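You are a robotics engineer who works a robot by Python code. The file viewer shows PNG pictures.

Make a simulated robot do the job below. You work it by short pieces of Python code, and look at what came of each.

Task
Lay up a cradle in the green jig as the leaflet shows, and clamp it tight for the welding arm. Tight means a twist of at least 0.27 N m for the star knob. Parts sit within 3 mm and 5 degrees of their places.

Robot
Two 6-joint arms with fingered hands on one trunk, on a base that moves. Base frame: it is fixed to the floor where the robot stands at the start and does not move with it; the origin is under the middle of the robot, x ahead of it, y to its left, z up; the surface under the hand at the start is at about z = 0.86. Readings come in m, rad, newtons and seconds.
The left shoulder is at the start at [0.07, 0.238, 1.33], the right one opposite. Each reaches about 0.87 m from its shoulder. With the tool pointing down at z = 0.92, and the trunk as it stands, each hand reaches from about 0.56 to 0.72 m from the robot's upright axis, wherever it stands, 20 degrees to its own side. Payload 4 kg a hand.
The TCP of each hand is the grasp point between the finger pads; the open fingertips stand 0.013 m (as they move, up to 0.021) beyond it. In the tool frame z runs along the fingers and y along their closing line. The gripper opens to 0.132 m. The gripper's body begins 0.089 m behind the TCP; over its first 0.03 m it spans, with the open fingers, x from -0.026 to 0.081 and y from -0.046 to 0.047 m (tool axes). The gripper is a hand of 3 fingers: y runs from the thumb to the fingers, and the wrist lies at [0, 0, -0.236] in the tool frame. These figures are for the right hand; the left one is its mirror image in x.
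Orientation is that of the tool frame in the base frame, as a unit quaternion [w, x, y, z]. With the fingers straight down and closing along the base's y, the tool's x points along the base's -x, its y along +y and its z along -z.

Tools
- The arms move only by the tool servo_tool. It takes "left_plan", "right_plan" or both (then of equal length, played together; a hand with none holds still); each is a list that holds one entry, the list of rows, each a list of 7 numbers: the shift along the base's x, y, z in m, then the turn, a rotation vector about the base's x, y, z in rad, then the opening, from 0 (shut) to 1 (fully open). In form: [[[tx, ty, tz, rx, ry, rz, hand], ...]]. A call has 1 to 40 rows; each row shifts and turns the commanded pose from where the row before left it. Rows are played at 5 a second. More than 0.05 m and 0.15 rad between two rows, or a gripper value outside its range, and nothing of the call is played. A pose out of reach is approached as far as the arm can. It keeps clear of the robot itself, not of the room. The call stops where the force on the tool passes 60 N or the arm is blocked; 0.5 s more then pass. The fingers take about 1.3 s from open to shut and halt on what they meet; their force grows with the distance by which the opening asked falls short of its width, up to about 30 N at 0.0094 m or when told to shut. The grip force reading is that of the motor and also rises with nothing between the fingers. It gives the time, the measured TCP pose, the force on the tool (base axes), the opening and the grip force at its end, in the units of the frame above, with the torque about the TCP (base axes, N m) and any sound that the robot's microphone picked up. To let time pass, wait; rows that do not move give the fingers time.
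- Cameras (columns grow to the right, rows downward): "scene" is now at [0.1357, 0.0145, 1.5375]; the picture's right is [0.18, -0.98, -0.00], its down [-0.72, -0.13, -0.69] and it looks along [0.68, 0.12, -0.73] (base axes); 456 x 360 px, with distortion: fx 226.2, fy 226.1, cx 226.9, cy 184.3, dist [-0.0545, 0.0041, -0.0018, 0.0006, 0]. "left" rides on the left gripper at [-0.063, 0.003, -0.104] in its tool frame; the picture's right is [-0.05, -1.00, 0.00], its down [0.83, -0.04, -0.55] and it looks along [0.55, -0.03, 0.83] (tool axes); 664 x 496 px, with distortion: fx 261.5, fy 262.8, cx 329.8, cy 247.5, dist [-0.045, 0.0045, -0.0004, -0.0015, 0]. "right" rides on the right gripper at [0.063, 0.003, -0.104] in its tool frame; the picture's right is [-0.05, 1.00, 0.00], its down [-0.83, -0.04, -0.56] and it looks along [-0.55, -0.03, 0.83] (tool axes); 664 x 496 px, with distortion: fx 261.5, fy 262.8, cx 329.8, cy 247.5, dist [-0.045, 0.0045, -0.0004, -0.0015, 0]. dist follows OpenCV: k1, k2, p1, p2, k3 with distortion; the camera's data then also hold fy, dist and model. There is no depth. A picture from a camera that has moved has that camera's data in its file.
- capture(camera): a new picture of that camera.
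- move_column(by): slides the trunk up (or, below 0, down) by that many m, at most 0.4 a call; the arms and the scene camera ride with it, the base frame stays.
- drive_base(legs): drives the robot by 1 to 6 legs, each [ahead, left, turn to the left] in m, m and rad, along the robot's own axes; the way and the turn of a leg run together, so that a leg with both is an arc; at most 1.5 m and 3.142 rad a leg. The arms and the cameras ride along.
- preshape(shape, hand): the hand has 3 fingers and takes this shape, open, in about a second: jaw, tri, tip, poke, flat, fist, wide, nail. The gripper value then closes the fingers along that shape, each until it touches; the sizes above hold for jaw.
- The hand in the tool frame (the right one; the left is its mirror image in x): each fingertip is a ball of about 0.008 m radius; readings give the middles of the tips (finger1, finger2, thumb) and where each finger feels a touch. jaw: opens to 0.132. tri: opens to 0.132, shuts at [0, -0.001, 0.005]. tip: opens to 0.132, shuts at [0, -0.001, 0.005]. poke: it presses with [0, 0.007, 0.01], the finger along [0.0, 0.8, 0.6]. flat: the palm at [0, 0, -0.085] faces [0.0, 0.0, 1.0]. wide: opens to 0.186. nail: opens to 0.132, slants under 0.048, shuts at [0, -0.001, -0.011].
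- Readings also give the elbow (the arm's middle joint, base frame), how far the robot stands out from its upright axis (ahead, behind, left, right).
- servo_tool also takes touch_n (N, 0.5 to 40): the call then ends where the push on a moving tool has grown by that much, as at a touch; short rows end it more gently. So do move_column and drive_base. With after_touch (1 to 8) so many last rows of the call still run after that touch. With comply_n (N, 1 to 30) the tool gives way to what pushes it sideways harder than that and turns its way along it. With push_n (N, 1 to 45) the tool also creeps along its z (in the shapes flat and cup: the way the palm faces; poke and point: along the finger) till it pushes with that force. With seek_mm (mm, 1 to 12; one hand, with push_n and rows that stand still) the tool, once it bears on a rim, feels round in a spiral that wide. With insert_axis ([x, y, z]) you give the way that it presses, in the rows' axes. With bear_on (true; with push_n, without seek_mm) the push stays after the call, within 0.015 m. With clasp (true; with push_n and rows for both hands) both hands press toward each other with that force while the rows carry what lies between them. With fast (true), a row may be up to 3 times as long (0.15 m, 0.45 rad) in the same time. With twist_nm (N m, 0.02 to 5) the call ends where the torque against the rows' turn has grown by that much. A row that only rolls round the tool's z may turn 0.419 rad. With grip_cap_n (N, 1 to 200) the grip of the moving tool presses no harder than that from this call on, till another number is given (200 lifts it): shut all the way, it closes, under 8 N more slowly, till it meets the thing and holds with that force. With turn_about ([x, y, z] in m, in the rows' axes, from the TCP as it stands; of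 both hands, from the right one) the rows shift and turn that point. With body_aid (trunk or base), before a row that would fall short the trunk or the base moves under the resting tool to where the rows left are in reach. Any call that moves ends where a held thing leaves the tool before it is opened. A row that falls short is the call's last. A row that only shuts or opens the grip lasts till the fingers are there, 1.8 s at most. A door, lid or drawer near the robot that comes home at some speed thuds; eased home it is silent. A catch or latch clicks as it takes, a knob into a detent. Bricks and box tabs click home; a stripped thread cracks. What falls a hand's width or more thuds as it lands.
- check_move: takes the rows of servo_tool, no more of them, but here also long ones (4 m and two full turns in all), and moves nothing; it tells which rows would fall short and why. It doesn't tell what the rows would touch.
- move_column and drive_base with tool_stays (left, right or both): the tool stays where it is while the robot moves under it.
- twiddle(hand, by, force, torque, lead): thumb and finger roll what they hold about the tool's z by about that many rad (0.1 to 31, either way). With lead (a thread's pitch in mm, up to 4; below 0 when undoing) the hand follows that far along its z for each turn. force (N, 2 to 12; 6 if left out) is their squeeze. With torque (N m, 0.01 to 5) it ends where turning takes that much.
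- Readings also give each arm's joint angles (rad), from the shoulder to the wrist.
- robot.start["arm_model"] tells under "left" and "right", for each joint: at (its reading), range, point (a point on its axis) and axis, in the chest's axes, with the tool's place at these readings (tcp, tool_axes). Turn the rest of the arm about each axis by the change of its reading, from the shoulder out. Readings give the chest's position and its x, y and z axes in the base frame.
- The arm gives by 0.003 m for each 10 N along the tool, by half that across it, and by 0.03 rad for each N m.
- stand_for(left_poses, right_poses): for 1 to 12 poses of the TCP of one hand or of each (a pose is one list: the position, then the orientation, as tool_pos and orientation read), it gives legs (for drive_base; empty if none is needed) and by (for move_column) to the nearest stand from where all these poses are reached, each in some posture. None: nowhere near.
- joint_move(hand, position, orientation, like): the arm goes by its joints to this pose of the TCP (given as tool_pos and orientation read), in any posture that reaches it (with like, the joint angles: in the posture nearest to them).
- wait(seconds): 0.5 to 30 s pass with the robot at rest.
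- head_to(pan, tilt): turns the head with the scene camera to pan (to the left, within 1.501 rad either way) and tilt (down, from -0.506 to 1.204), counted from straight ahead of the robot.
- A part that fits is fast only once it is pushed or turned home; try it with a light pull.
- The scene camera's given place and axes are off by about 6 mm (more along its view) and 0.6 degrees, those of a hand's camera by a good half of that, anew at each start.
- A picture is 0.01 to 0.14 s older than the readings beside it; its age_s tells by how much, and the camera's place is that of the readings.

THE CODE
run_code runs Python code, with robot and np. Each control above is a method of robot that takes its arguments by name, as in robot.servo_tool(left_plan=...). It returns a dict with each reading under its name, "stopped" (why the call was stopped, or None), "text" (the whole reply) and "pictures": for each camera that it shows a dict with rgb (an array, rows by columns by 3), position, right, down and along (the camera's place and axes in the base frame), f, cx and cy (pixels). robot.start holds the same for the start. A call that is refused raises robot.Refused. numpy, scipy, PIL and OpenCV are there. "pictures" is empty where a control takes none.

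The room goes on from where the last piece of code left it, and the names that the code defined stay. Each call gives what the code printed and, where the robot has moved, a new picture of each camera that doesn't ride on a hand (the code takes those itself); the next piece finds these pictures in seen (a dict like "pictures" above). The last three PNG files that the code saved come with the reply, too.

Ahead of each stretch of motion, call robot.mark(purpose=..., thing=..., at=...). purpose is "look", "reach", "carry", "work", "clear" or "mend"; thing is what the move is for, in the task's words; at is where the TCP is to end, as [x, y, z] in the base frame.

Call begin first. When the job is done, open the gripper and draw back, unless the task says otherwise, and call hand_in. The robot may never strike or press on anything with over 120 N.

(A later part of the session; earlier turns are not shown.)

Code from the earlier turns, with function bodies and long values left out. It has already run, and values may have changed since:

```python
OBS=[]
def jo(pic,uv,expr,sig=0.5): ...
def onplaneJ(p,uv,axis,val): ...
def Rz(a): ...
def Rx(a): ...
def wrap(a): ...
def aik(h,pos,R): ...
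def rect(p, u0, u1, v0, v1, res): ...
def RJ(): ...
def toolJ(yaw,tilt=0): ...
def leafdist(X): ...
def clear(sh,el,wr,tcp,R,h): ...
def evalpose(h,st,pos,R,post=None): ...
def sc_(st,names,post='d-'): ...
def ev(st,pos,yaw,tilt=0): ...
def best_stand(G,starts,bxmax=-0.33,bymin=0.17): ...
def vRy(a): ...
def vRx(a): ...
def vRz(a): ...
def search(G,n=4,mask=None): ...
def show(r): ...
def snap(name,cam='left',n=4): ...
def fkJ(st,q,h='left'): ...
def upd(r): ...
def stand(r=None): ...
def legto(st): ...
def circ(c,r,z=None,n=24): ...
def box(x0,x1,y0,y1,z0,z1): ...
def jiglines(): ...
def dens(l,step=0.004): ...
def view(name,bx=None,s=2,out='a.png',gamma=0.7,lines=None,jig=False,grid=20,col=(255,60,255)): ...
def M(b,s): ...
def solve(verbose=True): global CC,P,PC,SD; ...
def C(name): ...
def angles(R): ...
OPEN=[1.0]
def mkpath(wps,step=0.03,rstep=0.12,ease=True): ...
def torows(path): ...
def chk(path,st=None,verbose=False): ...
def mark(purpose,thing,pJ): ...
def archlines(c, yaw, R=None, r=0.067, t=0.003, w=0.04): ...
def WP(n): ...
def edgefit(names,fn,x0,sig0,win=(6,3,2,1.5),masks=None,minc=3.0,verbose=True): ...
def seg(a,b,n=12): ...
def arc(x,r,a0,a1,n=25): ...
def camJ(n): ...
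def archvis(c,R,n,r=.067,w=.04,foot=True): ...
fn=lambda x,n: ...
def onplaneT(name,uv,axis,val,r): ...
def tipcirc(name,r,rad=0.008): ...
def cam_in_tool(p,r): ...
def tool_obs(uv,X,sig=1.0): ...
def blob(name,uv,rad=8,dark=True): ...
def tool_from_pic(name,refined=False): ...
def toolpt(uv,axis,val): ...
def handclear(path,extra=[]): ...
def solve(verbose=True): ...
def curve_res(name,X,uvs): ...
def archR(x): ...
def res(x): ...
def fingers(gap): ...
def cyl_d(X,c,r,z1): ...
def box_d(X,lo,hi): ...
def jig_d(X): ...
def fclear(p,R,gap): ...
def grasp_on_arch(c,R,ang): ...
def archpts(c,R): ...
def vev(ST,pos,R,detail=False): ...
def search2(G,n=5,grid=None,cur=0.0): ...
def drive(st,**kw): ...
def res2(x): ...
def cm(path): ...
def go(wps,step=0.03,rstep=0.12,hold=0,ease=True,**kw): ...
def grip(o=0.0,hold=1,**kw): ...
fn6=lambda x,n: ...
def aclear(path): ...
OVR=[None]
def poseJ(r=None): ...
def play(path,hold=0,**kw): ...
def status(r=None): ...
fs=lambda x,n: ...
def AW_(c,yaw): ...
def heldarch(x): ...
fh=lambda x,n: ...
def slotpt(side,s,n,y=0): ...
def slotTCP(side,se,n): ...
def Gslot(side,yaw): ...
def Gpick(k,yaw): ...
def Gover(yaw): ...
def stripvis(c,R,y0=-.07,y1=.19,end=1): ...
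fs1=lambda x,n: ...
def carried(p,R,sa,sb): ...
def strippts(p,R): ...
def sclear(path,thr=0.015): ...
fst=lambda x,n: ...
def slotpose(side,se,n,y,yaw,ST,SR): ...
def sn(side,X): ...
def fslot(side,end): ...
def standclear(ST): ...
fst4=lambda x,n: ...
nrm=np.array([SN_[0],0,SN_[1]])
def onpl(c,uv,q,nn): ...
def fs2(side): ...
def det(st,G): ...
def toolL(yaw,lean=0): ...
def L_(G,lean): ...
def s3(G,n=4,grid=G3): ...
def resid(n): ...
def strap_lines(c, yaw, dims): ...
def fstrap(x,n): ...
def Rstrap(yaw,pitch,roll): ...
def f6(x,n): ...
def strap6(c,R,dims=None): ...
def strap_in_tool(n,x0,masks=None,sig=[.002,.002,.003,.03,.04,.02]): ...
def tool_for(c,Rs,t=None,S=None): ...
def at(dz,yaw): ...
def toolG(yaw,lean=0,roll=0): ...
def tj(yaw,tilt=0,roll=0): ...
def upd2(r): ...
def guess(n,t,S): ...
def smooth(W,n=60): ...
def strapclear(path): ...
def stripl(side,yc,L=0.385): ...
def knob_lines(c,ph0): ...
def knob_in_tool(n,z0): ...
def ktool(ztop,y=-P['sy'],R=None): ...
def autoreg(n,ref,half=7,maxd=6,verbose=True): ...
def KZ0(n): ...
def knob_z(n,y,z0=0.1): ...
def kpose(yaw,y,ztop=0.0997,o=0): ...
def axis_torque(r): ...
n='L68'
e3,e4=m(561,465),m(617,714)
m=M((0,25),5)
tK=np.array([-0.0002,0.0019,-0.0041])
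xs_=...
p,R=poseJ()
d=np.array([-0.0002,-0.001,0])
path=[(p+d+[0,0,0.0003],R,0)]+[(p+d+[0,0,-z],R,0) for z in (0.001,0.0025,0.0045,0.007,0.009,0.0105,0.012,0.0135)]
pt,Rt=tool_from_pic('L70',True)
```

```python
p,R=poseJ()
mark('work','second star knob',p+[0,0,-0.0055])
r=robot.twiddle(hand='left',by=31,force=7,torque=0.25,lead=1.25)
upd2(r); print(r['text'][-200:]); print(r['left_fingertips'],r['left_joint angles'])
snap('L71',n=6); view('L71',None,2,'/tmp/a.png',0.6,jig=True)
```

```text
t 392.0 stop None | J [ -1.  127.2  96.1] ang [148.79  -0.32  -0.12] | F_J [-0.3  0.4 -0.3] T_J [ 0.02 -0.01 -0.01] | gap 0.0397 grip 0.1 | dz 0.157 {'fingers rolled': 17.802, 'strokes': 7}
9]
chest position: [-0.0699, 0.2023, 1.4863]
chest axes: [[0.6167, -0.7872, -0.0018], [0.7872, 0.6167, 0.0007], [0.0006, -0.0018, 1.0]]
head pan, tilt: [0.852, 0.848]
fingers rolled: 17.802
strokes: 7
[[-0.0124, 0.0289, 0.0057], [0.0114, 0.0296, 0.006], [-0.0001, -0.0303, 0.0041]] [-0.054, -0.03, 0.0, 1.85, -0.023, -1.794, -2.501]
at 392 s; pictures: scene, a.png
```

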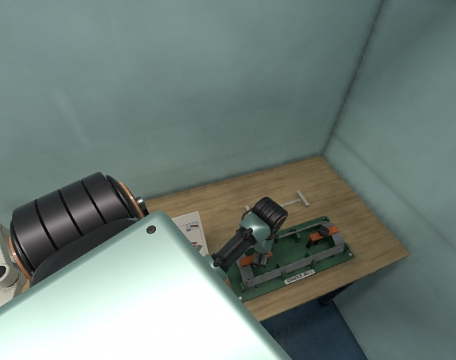

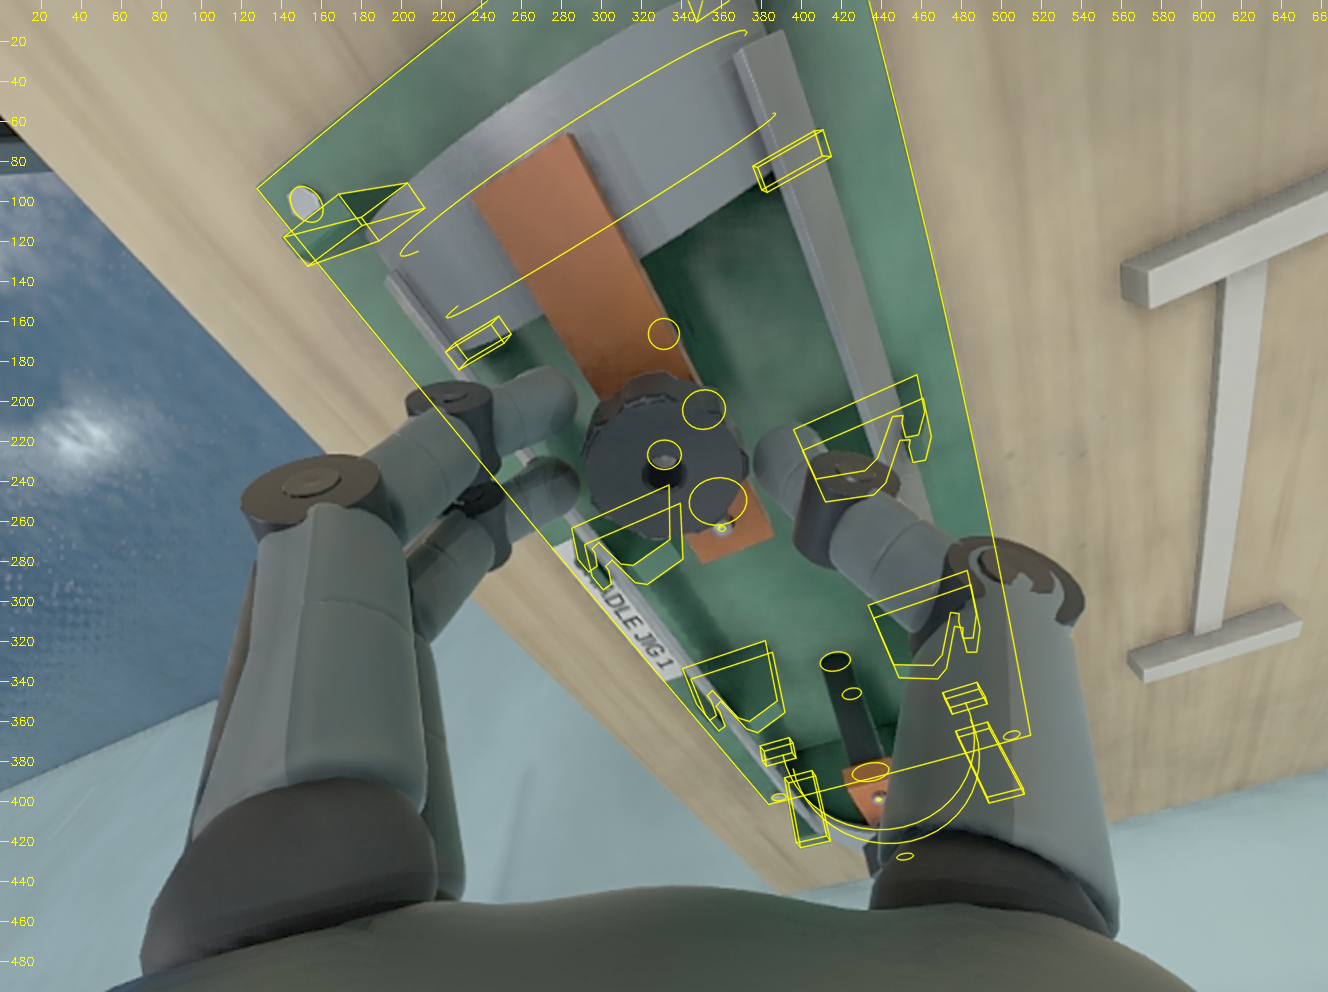

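```python
view('L71',(115,75,265,190),7,'/tmp/a.png',0.55)
view('L71',(285,180,455,410),5,'/tmp/b.png',0.5)
view('L71',(330,0,450,110),8,'/tmp/c.png',0.55)
```

```text
at 392 s; pictures: a.png, b.png, c.png
```

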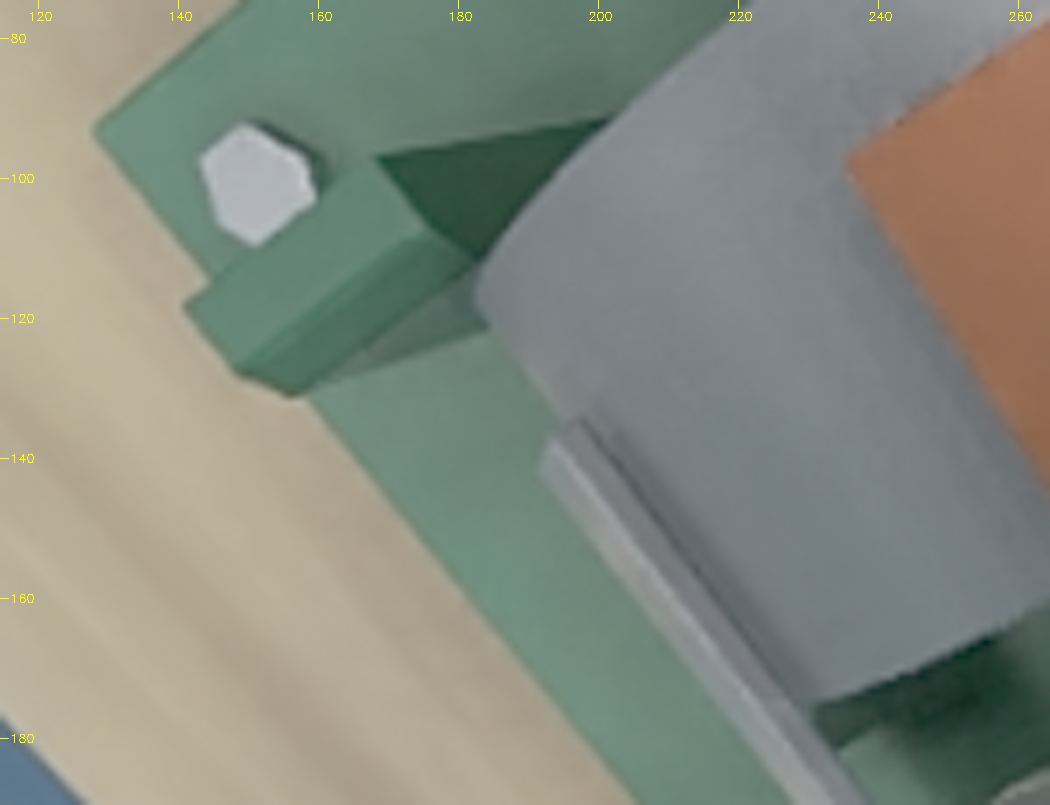

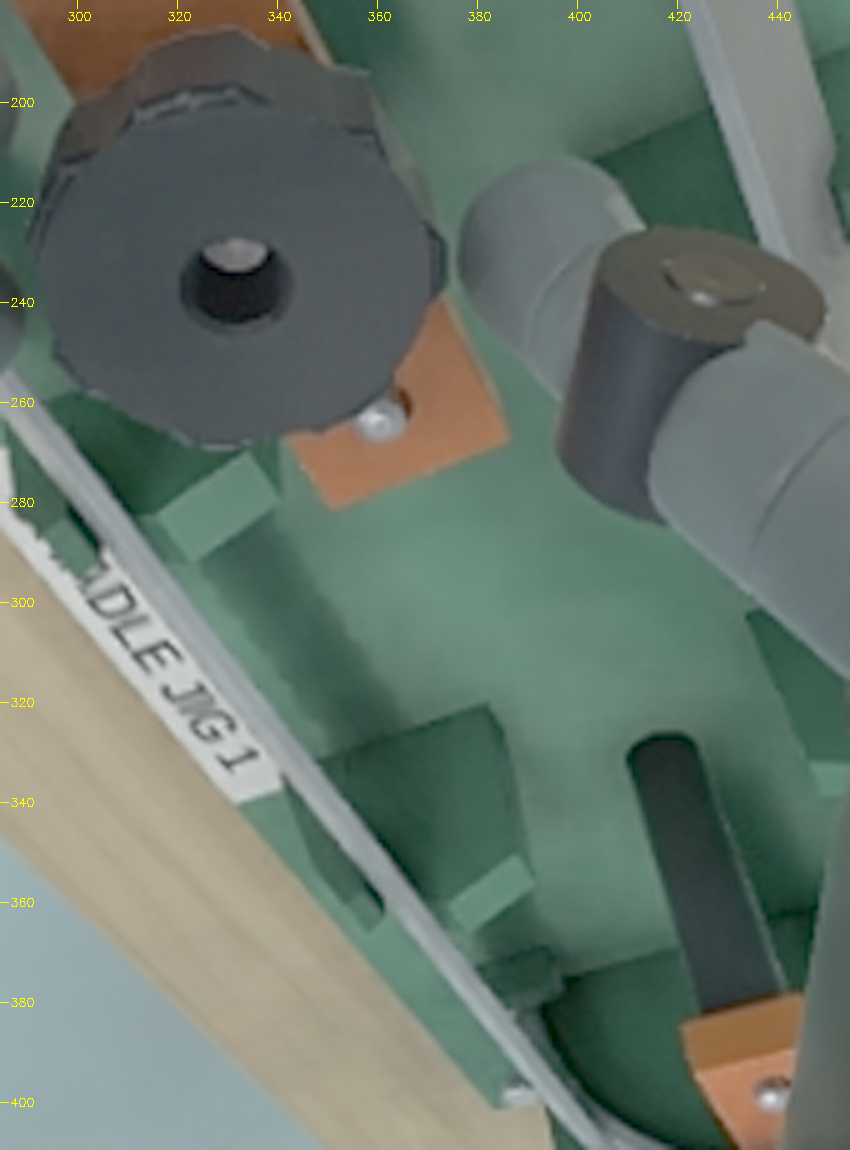

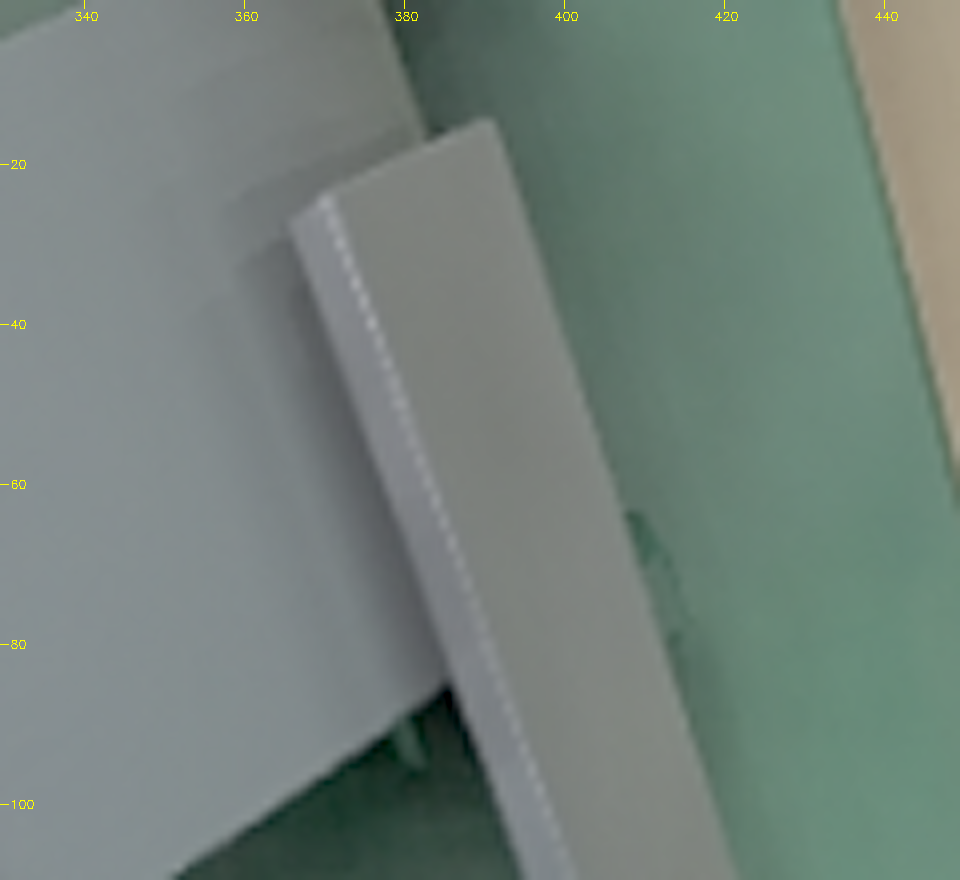

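```python
n='L71'; m=M((115,75),7)
jo(n,m(92,130),'-px,py,0',0.8); jo(n,m(258,184),'-bx,by,bz',0.5); jo(n,m(182,306),'-x1,o1,oh',0.7); jo(n,m(374,157),'-x0,o1,oh',0.7)
m=M((285,180),5)
jo(n,m(379,423),'0,ny,nz',0.5); jo(n,m(248,452),'-qx0,qy+qt,qz0',0.7); jo(n,m(279,500),'-qx0,qy-qt,qz0',0.7); jo(n,m(196,561),'-qx2,qy-qt,qz2',0.7); jo(n,m(489,704),'-qx0,-qy+qt,0',0.7); jo(n,m(516,855),'-qx0,-qy+qt,qz0',0.7); jo(n,m(771,1097),'0,-ny,nz',0.6); jo(n,m(747,611),'qx0,-qy+qt,0',0.7)
solve(False); resid(n); knob_z(n,P['sy'],0.101)
m=M((330,0),8); print('far strip left end',[np.round(onpl(C(n),m(*q),slotpt(1,0,0.0038),nrm)*1000,1) for q in [(492,116),(325,195)]], np.round(onplaneJ(C(n),m(325,195),2,0.0492)*1000,1))
p,R=poseJ()
mark('work','second star knob',p+[0,0,-0.0015])
r=robot.twiddle(hand='left',by=14,force=7,torque=0.25,lead=1.25)
upd2(r); print(r['text'][-200:]); print(r['left_fingertips'],r['left_joint angles'])
snap('L72',n=6); view('L72',None,2,'/tmp/a.png',0.6,jig=True)
```

```text
[('-px,py,0', [-0.6, 0.3]), ('-bx,by,bz', [0.6, 0.6]), ('-x1,o1,oh', [-0.1, -0.3]), ('-x0,o1,oh', [-0.1, -0.6]), ('0,ny,nz', [0.0, -0.0]), ('-qx0,qy+qt,qz0', [0.1, -0.5]), ('-qx0,qy-qt,qz0', [0.5, -0.3]), ('-qx2,qy-qt,qz2', [-0.8, 0.2]), ('-qx0,-qy+qt,0', [-0.3, -0.5]), ('-qx0,-qy+qt,qz0', [0.3, -0.4]), ('0,-ny,nz', [0.2, 0.6]), ('qx0,-qy+qt,0', [-0.5, 0.4])]
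L71 [ -0.3 127.4  96.7] [148.89  -0.39  -0.18]
L71 uv [332.49 236.21] knob top [  0.35 127.79 101.28]
far strip left end [array([ 68.6, 190.9,  23.8]), array([ 53.2, 190.7,  49.1])] [ 53.1 190.7  49.2]
t 445.8 stop the twist at the wrist rose to the torque asked for | J [  1.6 128.9  95.4] ang [-154.92   -0.63   -0.21] | F_J [ 0.1  0.  -0. ] T_J [-0.01  0.01 -0.01] | gap 0.0372 grip 0.0 | dz 0.157 {'fingers rolled': 8.657, 'strokes': 6}
.6168, -0.7872, -0.0018], [0.7872, 0.6168, 0.0007], [0.0006, -0.0018, 1.0]]
head pan, tilt: [0.852, 0.848]
fingers rolled: 8.657
strokes: 6
stopped: the twist at the wrist rose to the torque asked for
[[-0.0123, 0.0279, 0.0061], [0.0123, 0.027, 0.0058], [-0.0003, -0.0291, 0.0045]] [-0.056, -0.021, 0.0, 1.845, -0.007, -1.787, -1.517]
at 446 s; pictures: scene, a.png
```

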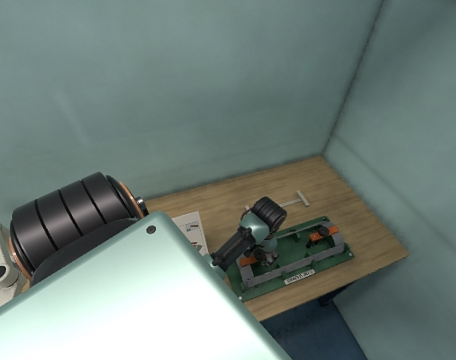

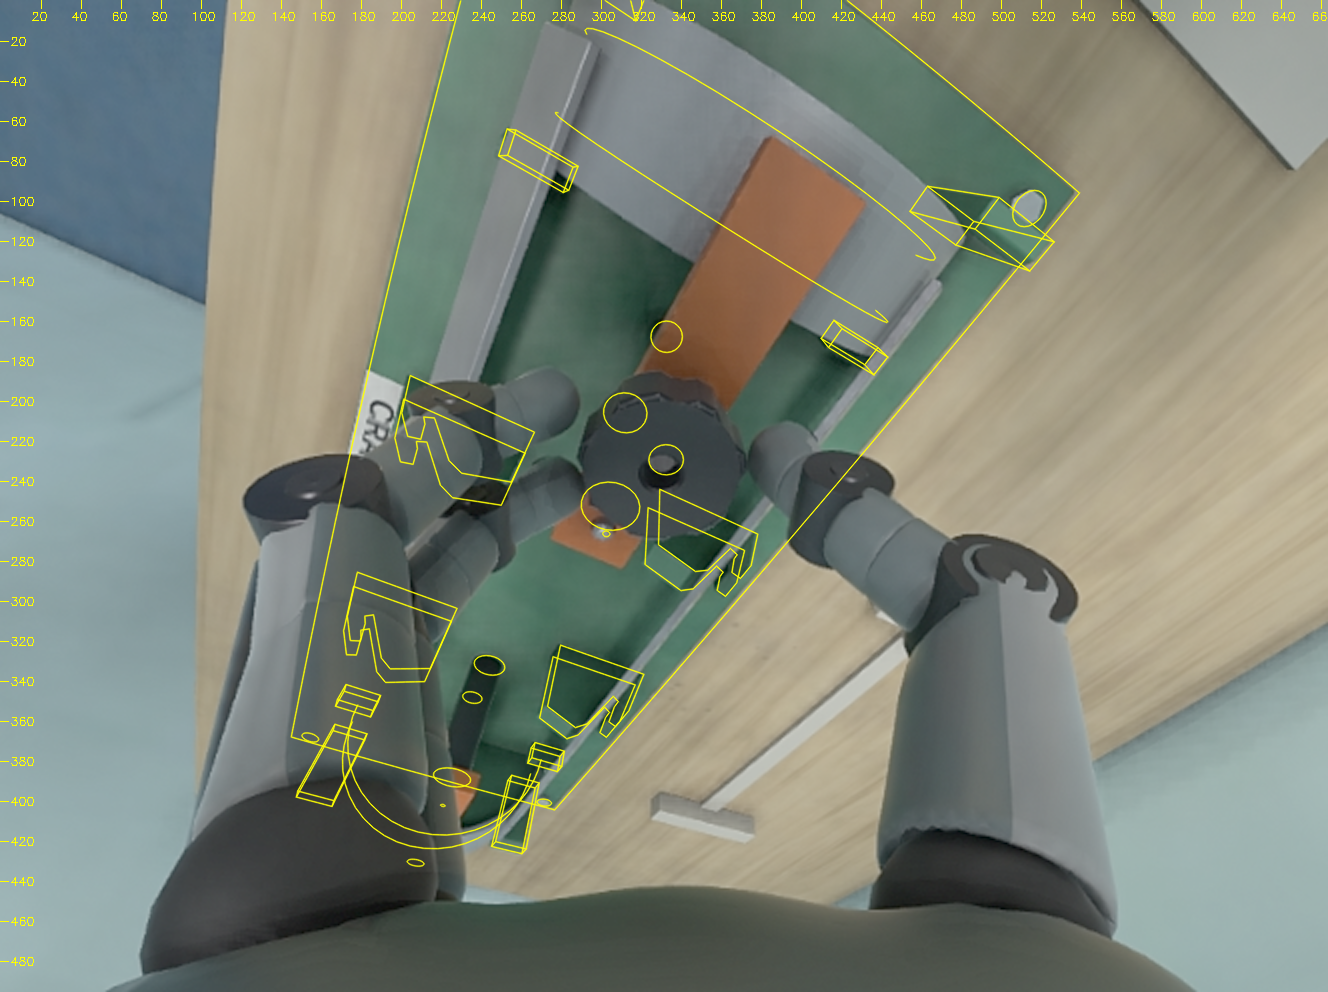

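```python
OPEN[0]=0.29; tK2=np.array([0.0002,0.0010,-0.004])
p,R=poseJ(); mark('work','second star knob',p)
r=play([(p,R,0)],hold=3,grip_cap_n=30); t0=axis_torque(r); print('axis torque',t0)
snap('L73',n=4)
p,R=poseJ(); c=p+R@tK2
path=[(c-Rz(-a)@R@tK2,Rz(-a)@R,0) for a in np.arange(1,33)*0.025]
print(cm(path))
r=play(path,twist_nm=float(np.clip(0.41-t0,0.33,0.48))); print('axis torque',axis_torque(r), r['left_ft_torque'], r['left_fingertips'], r['left_joint angles'])
snap('L74',n=4); view('L73',(240,170,420,290),5,'/tmp/a.png',0.45); view('L74',(240,170,420,290),5,'/tmp/b.png',0.45)
```

```text
t 448.0 stop None | J [  0.9 128.7  93.3] ang [-154.67   -0.71   -0.3 ] | F_J [ 0.7  0.3 -0. ] T_J [ 0.   -0.03  0.12] | gap 0.0287 grip 30.2 | dz 0.158 {'left_touch': [[-0.0111, 0.0182, 0.0045], [0.0083, 0.0173, 0.0058], [0.0011, -0.0183, 0.0044]]}
axis torque 0.1198462352721152
True
t 454.4 stop stopped in row 24 (left hand): the torque grew by the amount asked; the commanded pose is now the measured one | J [ -0.1 124.1  93.7] ang [174.87  -0.73  -0.36] | F_J [ 1.7 -3.7 -0.2] T_J [-0.    0.02  0.33] | gap 0.0287 grip 29.8 | dz 0.156 {'left_touch': [[-0.0112, 0.018, 0.0051], [0.0087, 0.0158, 0.0053], [-0.0009, -0.0178, 0.0046]]}
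axis torque 0.32626007559601666 [-0.01, 0.02, 0.33] [[-0.0121, 0.0233, 0.0055], [0.0117, 0.0199, 0.0044], [-0.0004, -0.0232, 0.0041]] [-0.049, -0.026, 0.0, 1.836, -0.012, -1.785, -2.044]
at 454 s; pictures: scene, a.png, b.png
```

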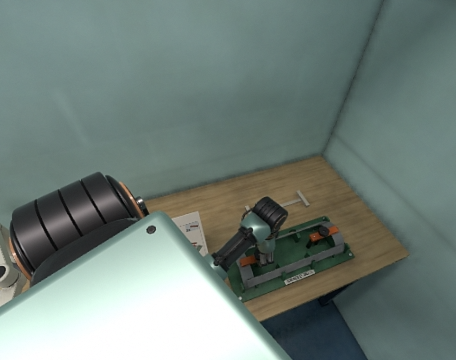

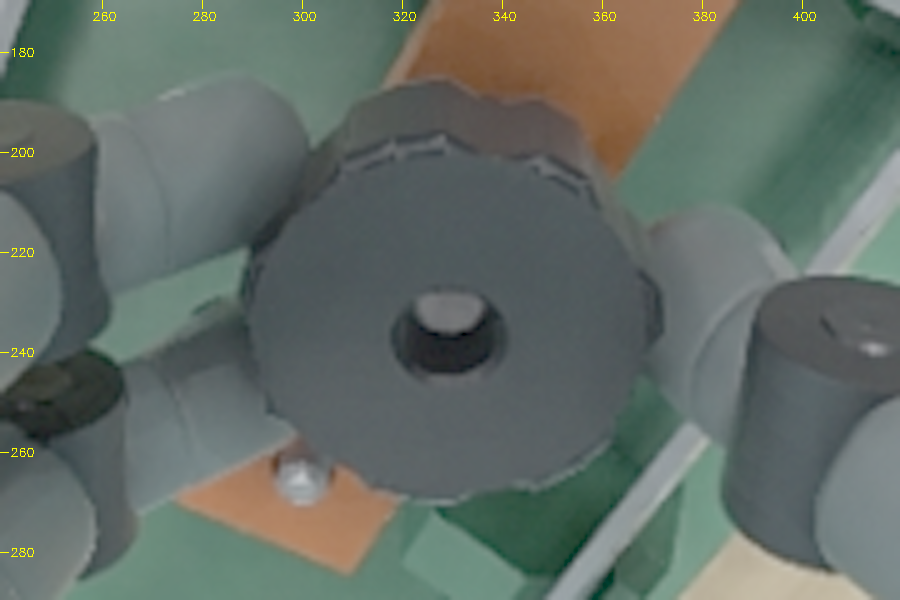

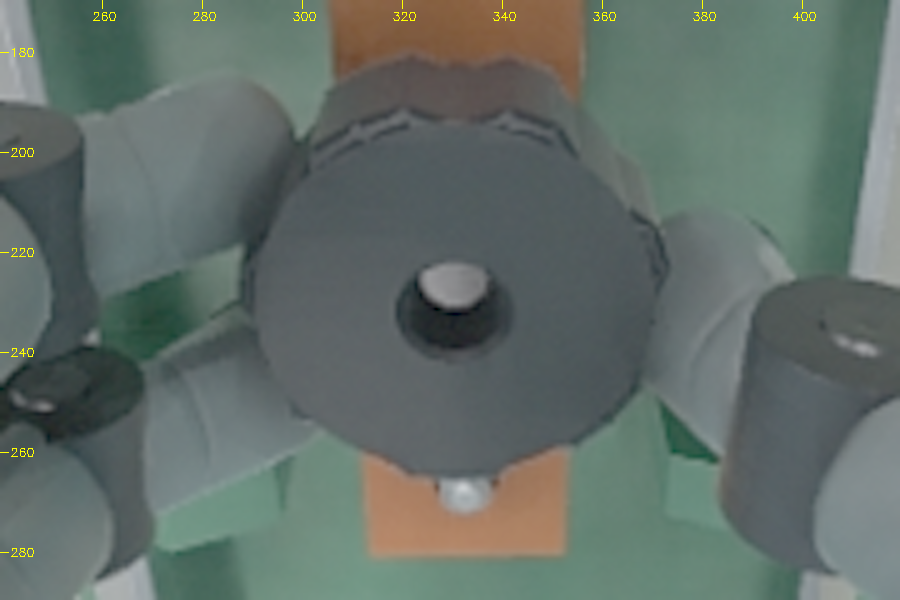

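```python
v=[]
for i in range(2):
    r=upd2(robot.wait(seconds=0.5)); v.append(axis_torque(r))
print(v)
view('L74',None,2,'/tmp/a.png',0.6,jig=True)
```

```text
t 454.9 stop None | J [ -0.1 124.   93.6] ang [174.87  -0.7   -0.2 ] | F_J [ 1.9 -3.2 -0.1] T_J [ 0.01 -0.    0.34] | gap 0.0288 grip 29.6 | dz 0.156 {'left_touch': [[-0.0109, 0.019, 0.0052], [0.0079, 0.0153, 0.005], [-0.0009, -0.0163, 0.0037]]}
t 455.4 stop None | J [ -0.1 124.   93.6] ang [174.87  -0.7   -0.2 ] | F_J [ 1.7 -3.  -0.1] T_J [-0.01  0.03  0.34] | gap 0.0288 grip 30.2 | dz 0.156 {'left_touch': [[-0.0108, 0.0186, 0.0051], [0.0084, 0.0155, 0.0048], [-0.0011, -0.0168, 0.0041]]}
[np.float64(0.33673309184797784), np.float64(0.33695859602161227)]
at 455 s; pictures: scene, a.png
```

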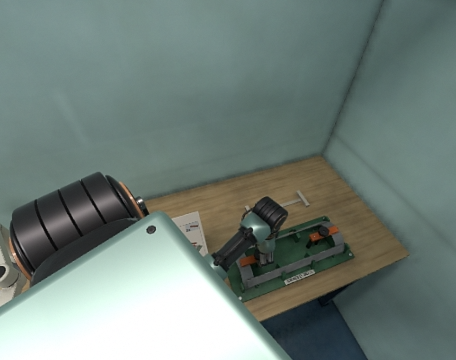

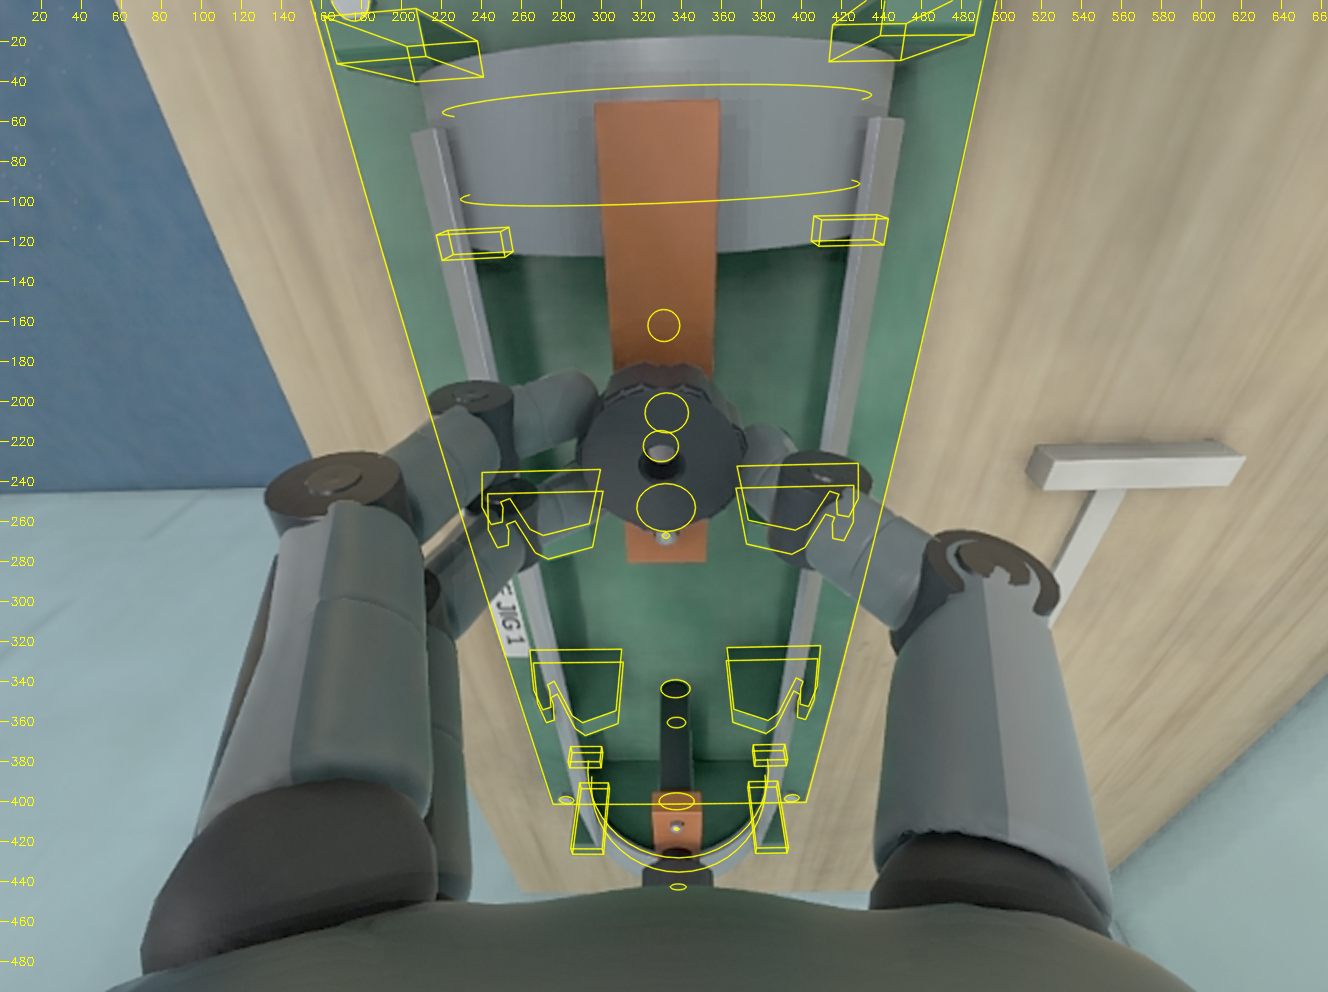

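```python
p,R=poseJ(); st=stand()
best=[]
for x in (0.03,0.06,0.10):
  for y in (0.02,0.06,0.10):
    for z in (0.20,0.23):
      for lean in (0,10,20):
        Rr=toolL(178,lean); mm,q,d=vev(st,[x,y,z],Rr,True); best.append((round(mm[0],2),x,y,z,lean,round(d[0],3)))
print(sorted(best,reverse=True)[:10]); print([b for b in sorted(best,reverse=True) if b[3]>0.21][:6])
```

```text
[(np.float64(0.33), 0.06, 0.1, 0.2, 20, np.float64(0.083)), (np.float64(0.31), 0.1, 0.02, 0.2, 20, np.float64(0.079)), (np.float64(0.3), 0.06, 0.06, 0.2, 20, np.float64(0.096)), (np.float64(0.29), 0.03, 0.1, 0.2, 20, np.float64(0.113)), (np.float64(0.28), 0.1, 0.06, 0.2, 20, np.float64(0.069)), (np.float64(0.28), 0.06, 0.02, 0.2, 20, np.float64(0.104)), (np.float64(0.27), 0.06, 0.1, 0.23, 20, np.float64(0.073)), (np.float64(0.26), 0.1, 0.02, 0.23, 20, np.float64(0.079)), (np.float64(0.26), 0.03, 0.06, 0.2, 20, np.float64(0.121)), (np.float64(0.25), 0.1, 0.06, 0.23, 20, np.float64(0.064))]
[(np.float64(0.27), 0.06, 0.1, 0.23, 20, np.float64(0.073)), (np.float64(0.26), 0.1, 0.02, 0.23, 20, np.float64(0.079)), (np.float64(0.25), 0.1, 0.06, 0.23, 20, np.float64(0.064)), (np.float64(0.23), 0.1, 0.1, 0.23, 20, np.float64(0.058)), (np.float64(0.22), 0.06, 0.06, 0.23, 20, np.float64(0.092)), (np.float64(0.21), 0.06, 0.02, 0.23, 20, np.float64(0.107))]
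at 455 s; pictures: none, as the robot has not moved
```

```python
pe=np.array([0.10,0.07,0.22]); Re=toolL(178,14)
OPEN[0]=0.4
path=[(p,R,0.4)]+mkpath(smooth([(p+[0,0.001,0.025],R,0.42),(np.array([0.025,0.115,0.16]),toolL(176,5),0.8),(pe,Re,1.0)]),0.028,0.1); OPEN[0]=0
chk(path); handclear(path)
if cm(path):
    mark('clear','second star knob',pe)
    r=play(path,hold=1,grip_cap_n=200)
snap('L75',n=8); view('L75',None,2,'/tmp/a.png',0.7)
snap('S8','scene',n=10); view('S8',(200,195,380,315),7,'/tmp/b.png',0.7)
```

```text
rows 10 min margin 0.095 at 5 min clearance 0.07 max dq 0.09
hand-leaflet clearance 0.101 at 0
t 459.4 stop None | J [100.9  72.4 220. ] ang [177.68  -0.35 -13.69] | F_J [-0.2  0.2  0.4] T_J [-0.01 -0.01  0.03] | gap 0.1317 grip 0.0 | dz 0.156 {}
at 459 s; pictures: scene, a.png, b.png
```

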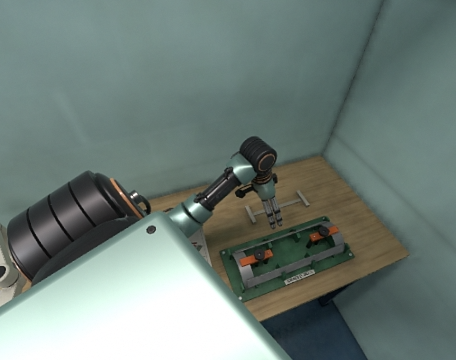

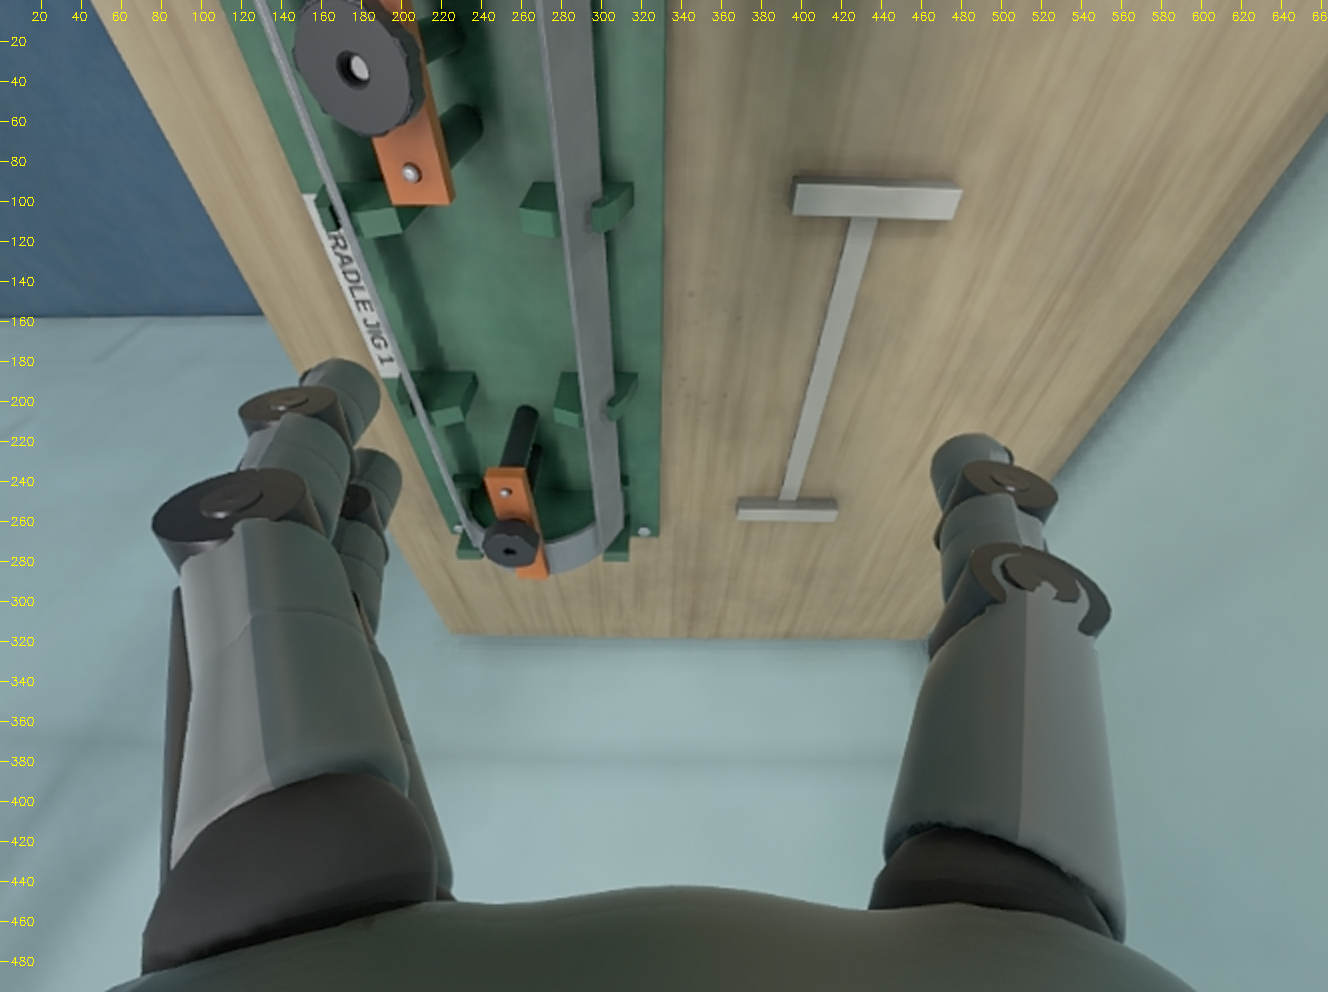

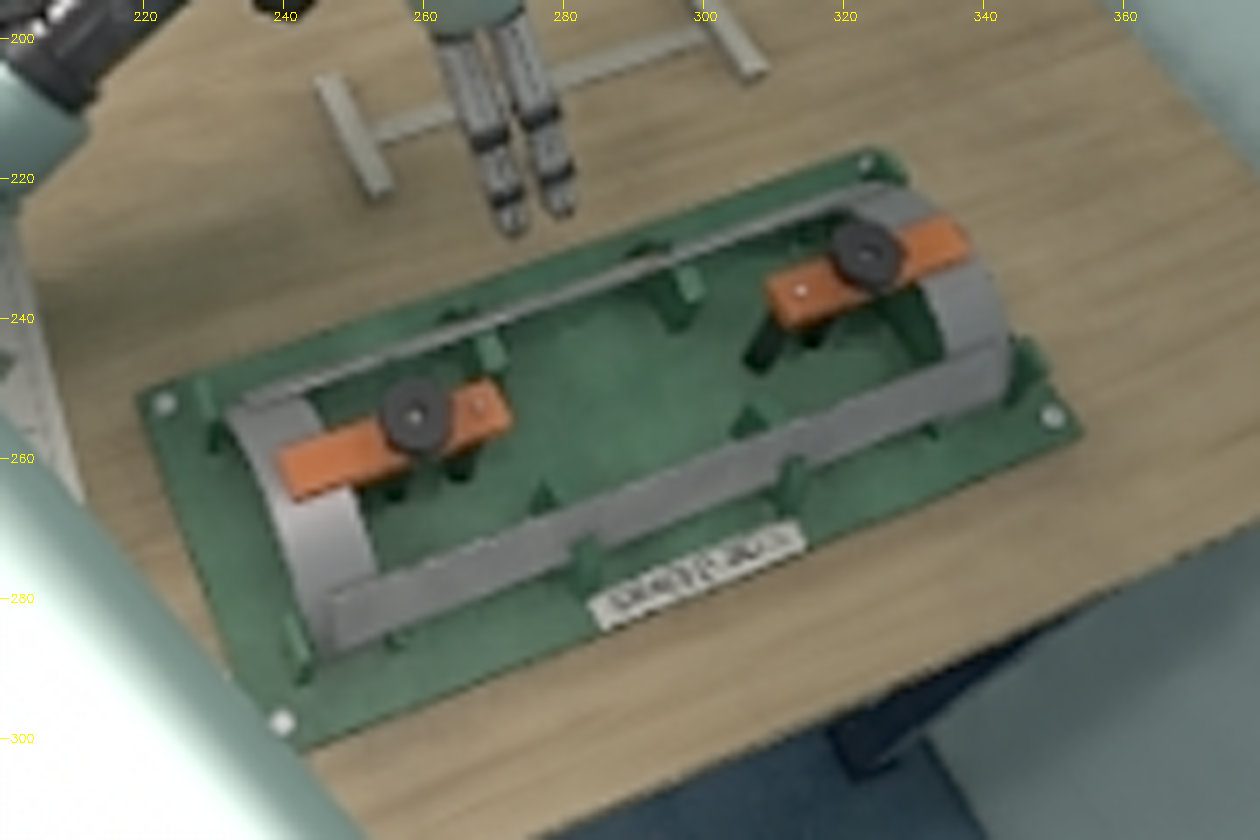

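```python
def archl(yc,r=0.0675,a0=35,a1=145,w=0.04):
    a=np.radians(np.linspace(a0,a1,50)); return [np.stack([r*np.cos(a),a*0+yc+s*w/2,r*np.sin(a)],1) for s in (-1,1)]
autoreg('L63','L57',verbose=False); print('L63 pts',len([o for o in OBS if o[0]=='L63']))
for n,sg in (('L70',1),('L59',-1)):
    x=edgefit([n],lambda x,n:[archl(x[0],a0=95,a1=130)[0 if sg>0 else 1]],[sg*0.1845],[0.003],win=(3,1.5)); print(n,'arch centre from inner edge',np.round(x*1000,1))
LL=stripl(1,0)+stripl(-1,0)+archl(.1845)+archl(-.1845)+strap6([0,P['sy'],.0775],Rz(np.pi/2))+strap6([0,-P['sy'],.0775],Rz(-np.pi/2))
view('L74',(150,0,510,290),4,'/tmp/a.png',0.6,lines=LL)
view('L75',(200,180,340,300),9,'/tmp/b.png',0.6,lines=LL)
```

```text
L63 pts 1
fit [0.1849] ± [0.] n [45] med res px 0.19
L70 arch centre from inner edge [184.9]
fit [-0.1846] ± [0.0001] n [40] med res px 0.18
L59 arch centre from inner edge [-184.6]
at 459 s; pictures: a.png, b.png
```

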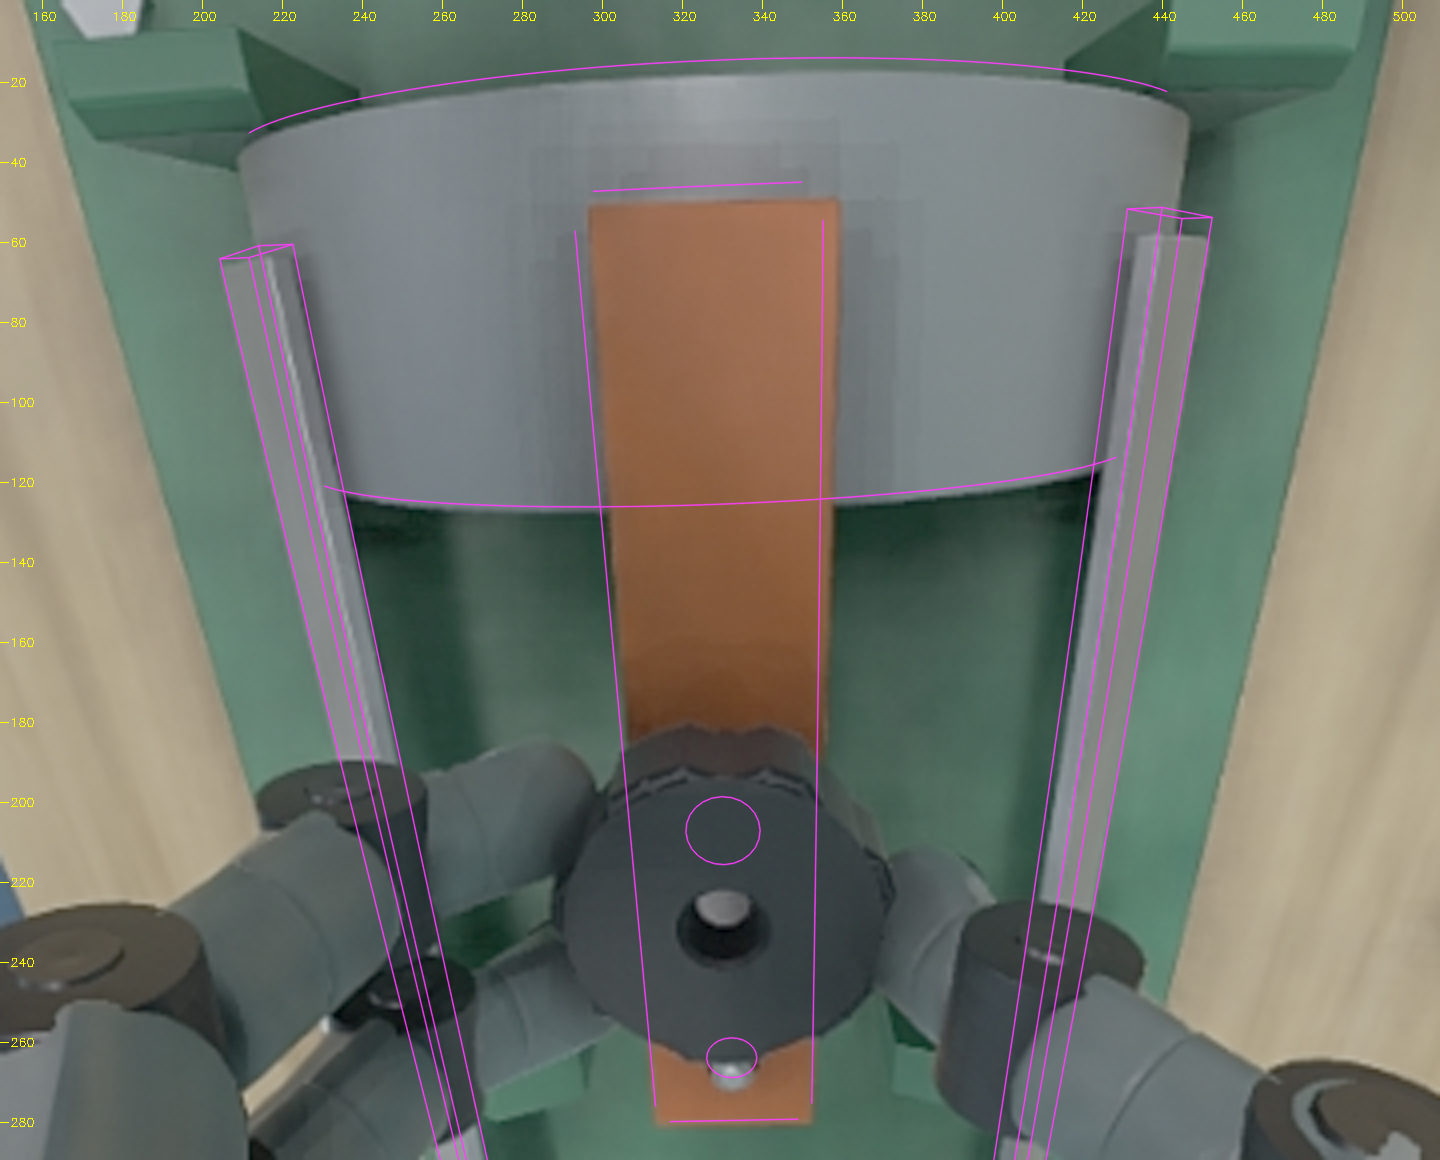

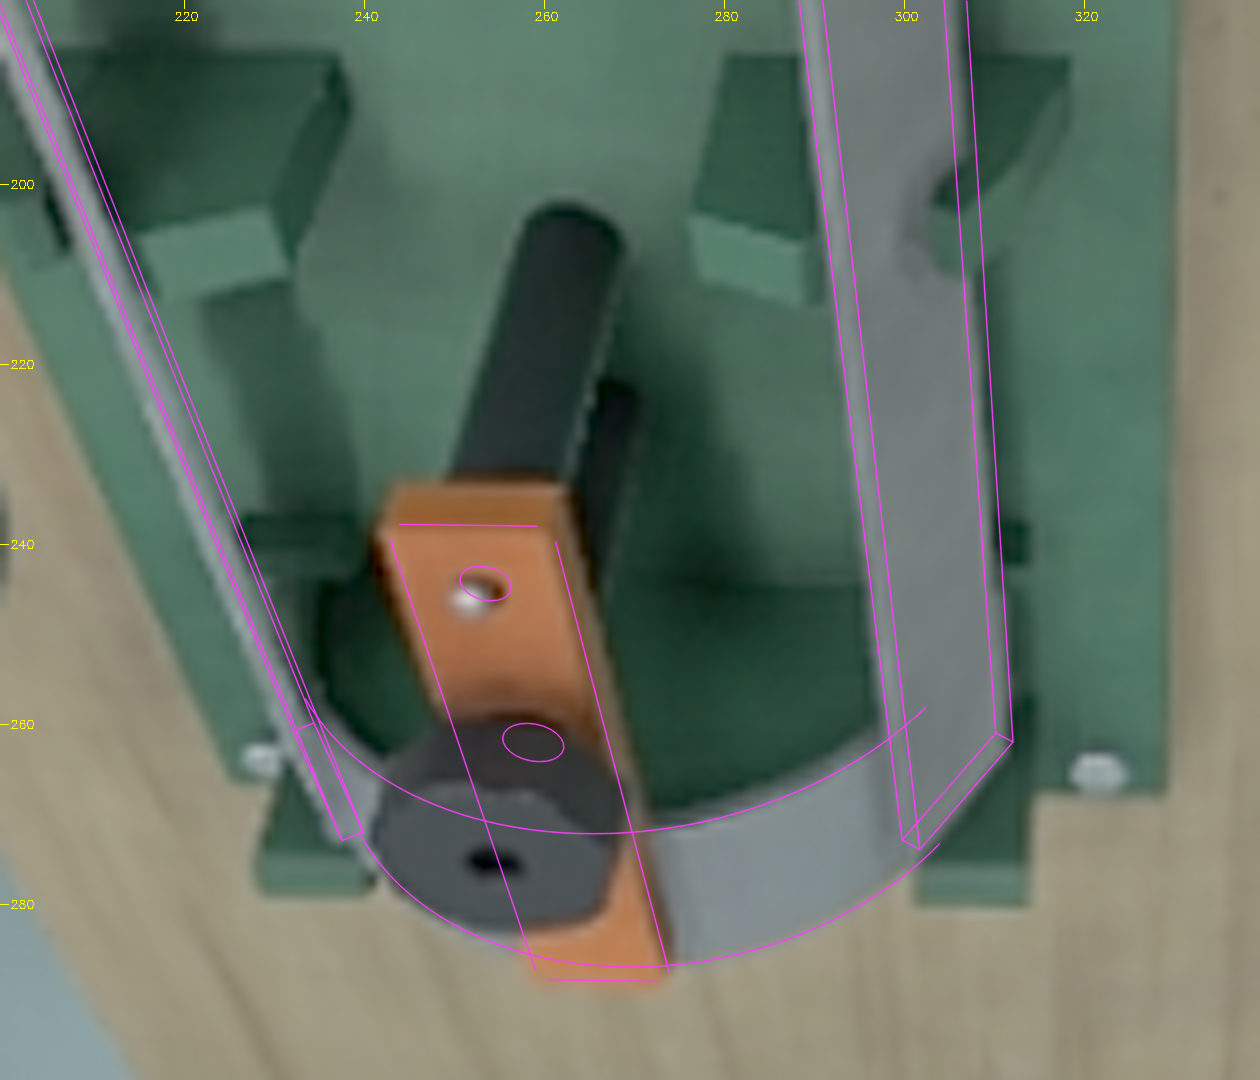

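Request:
hand_in()

```text
Handed in.
```

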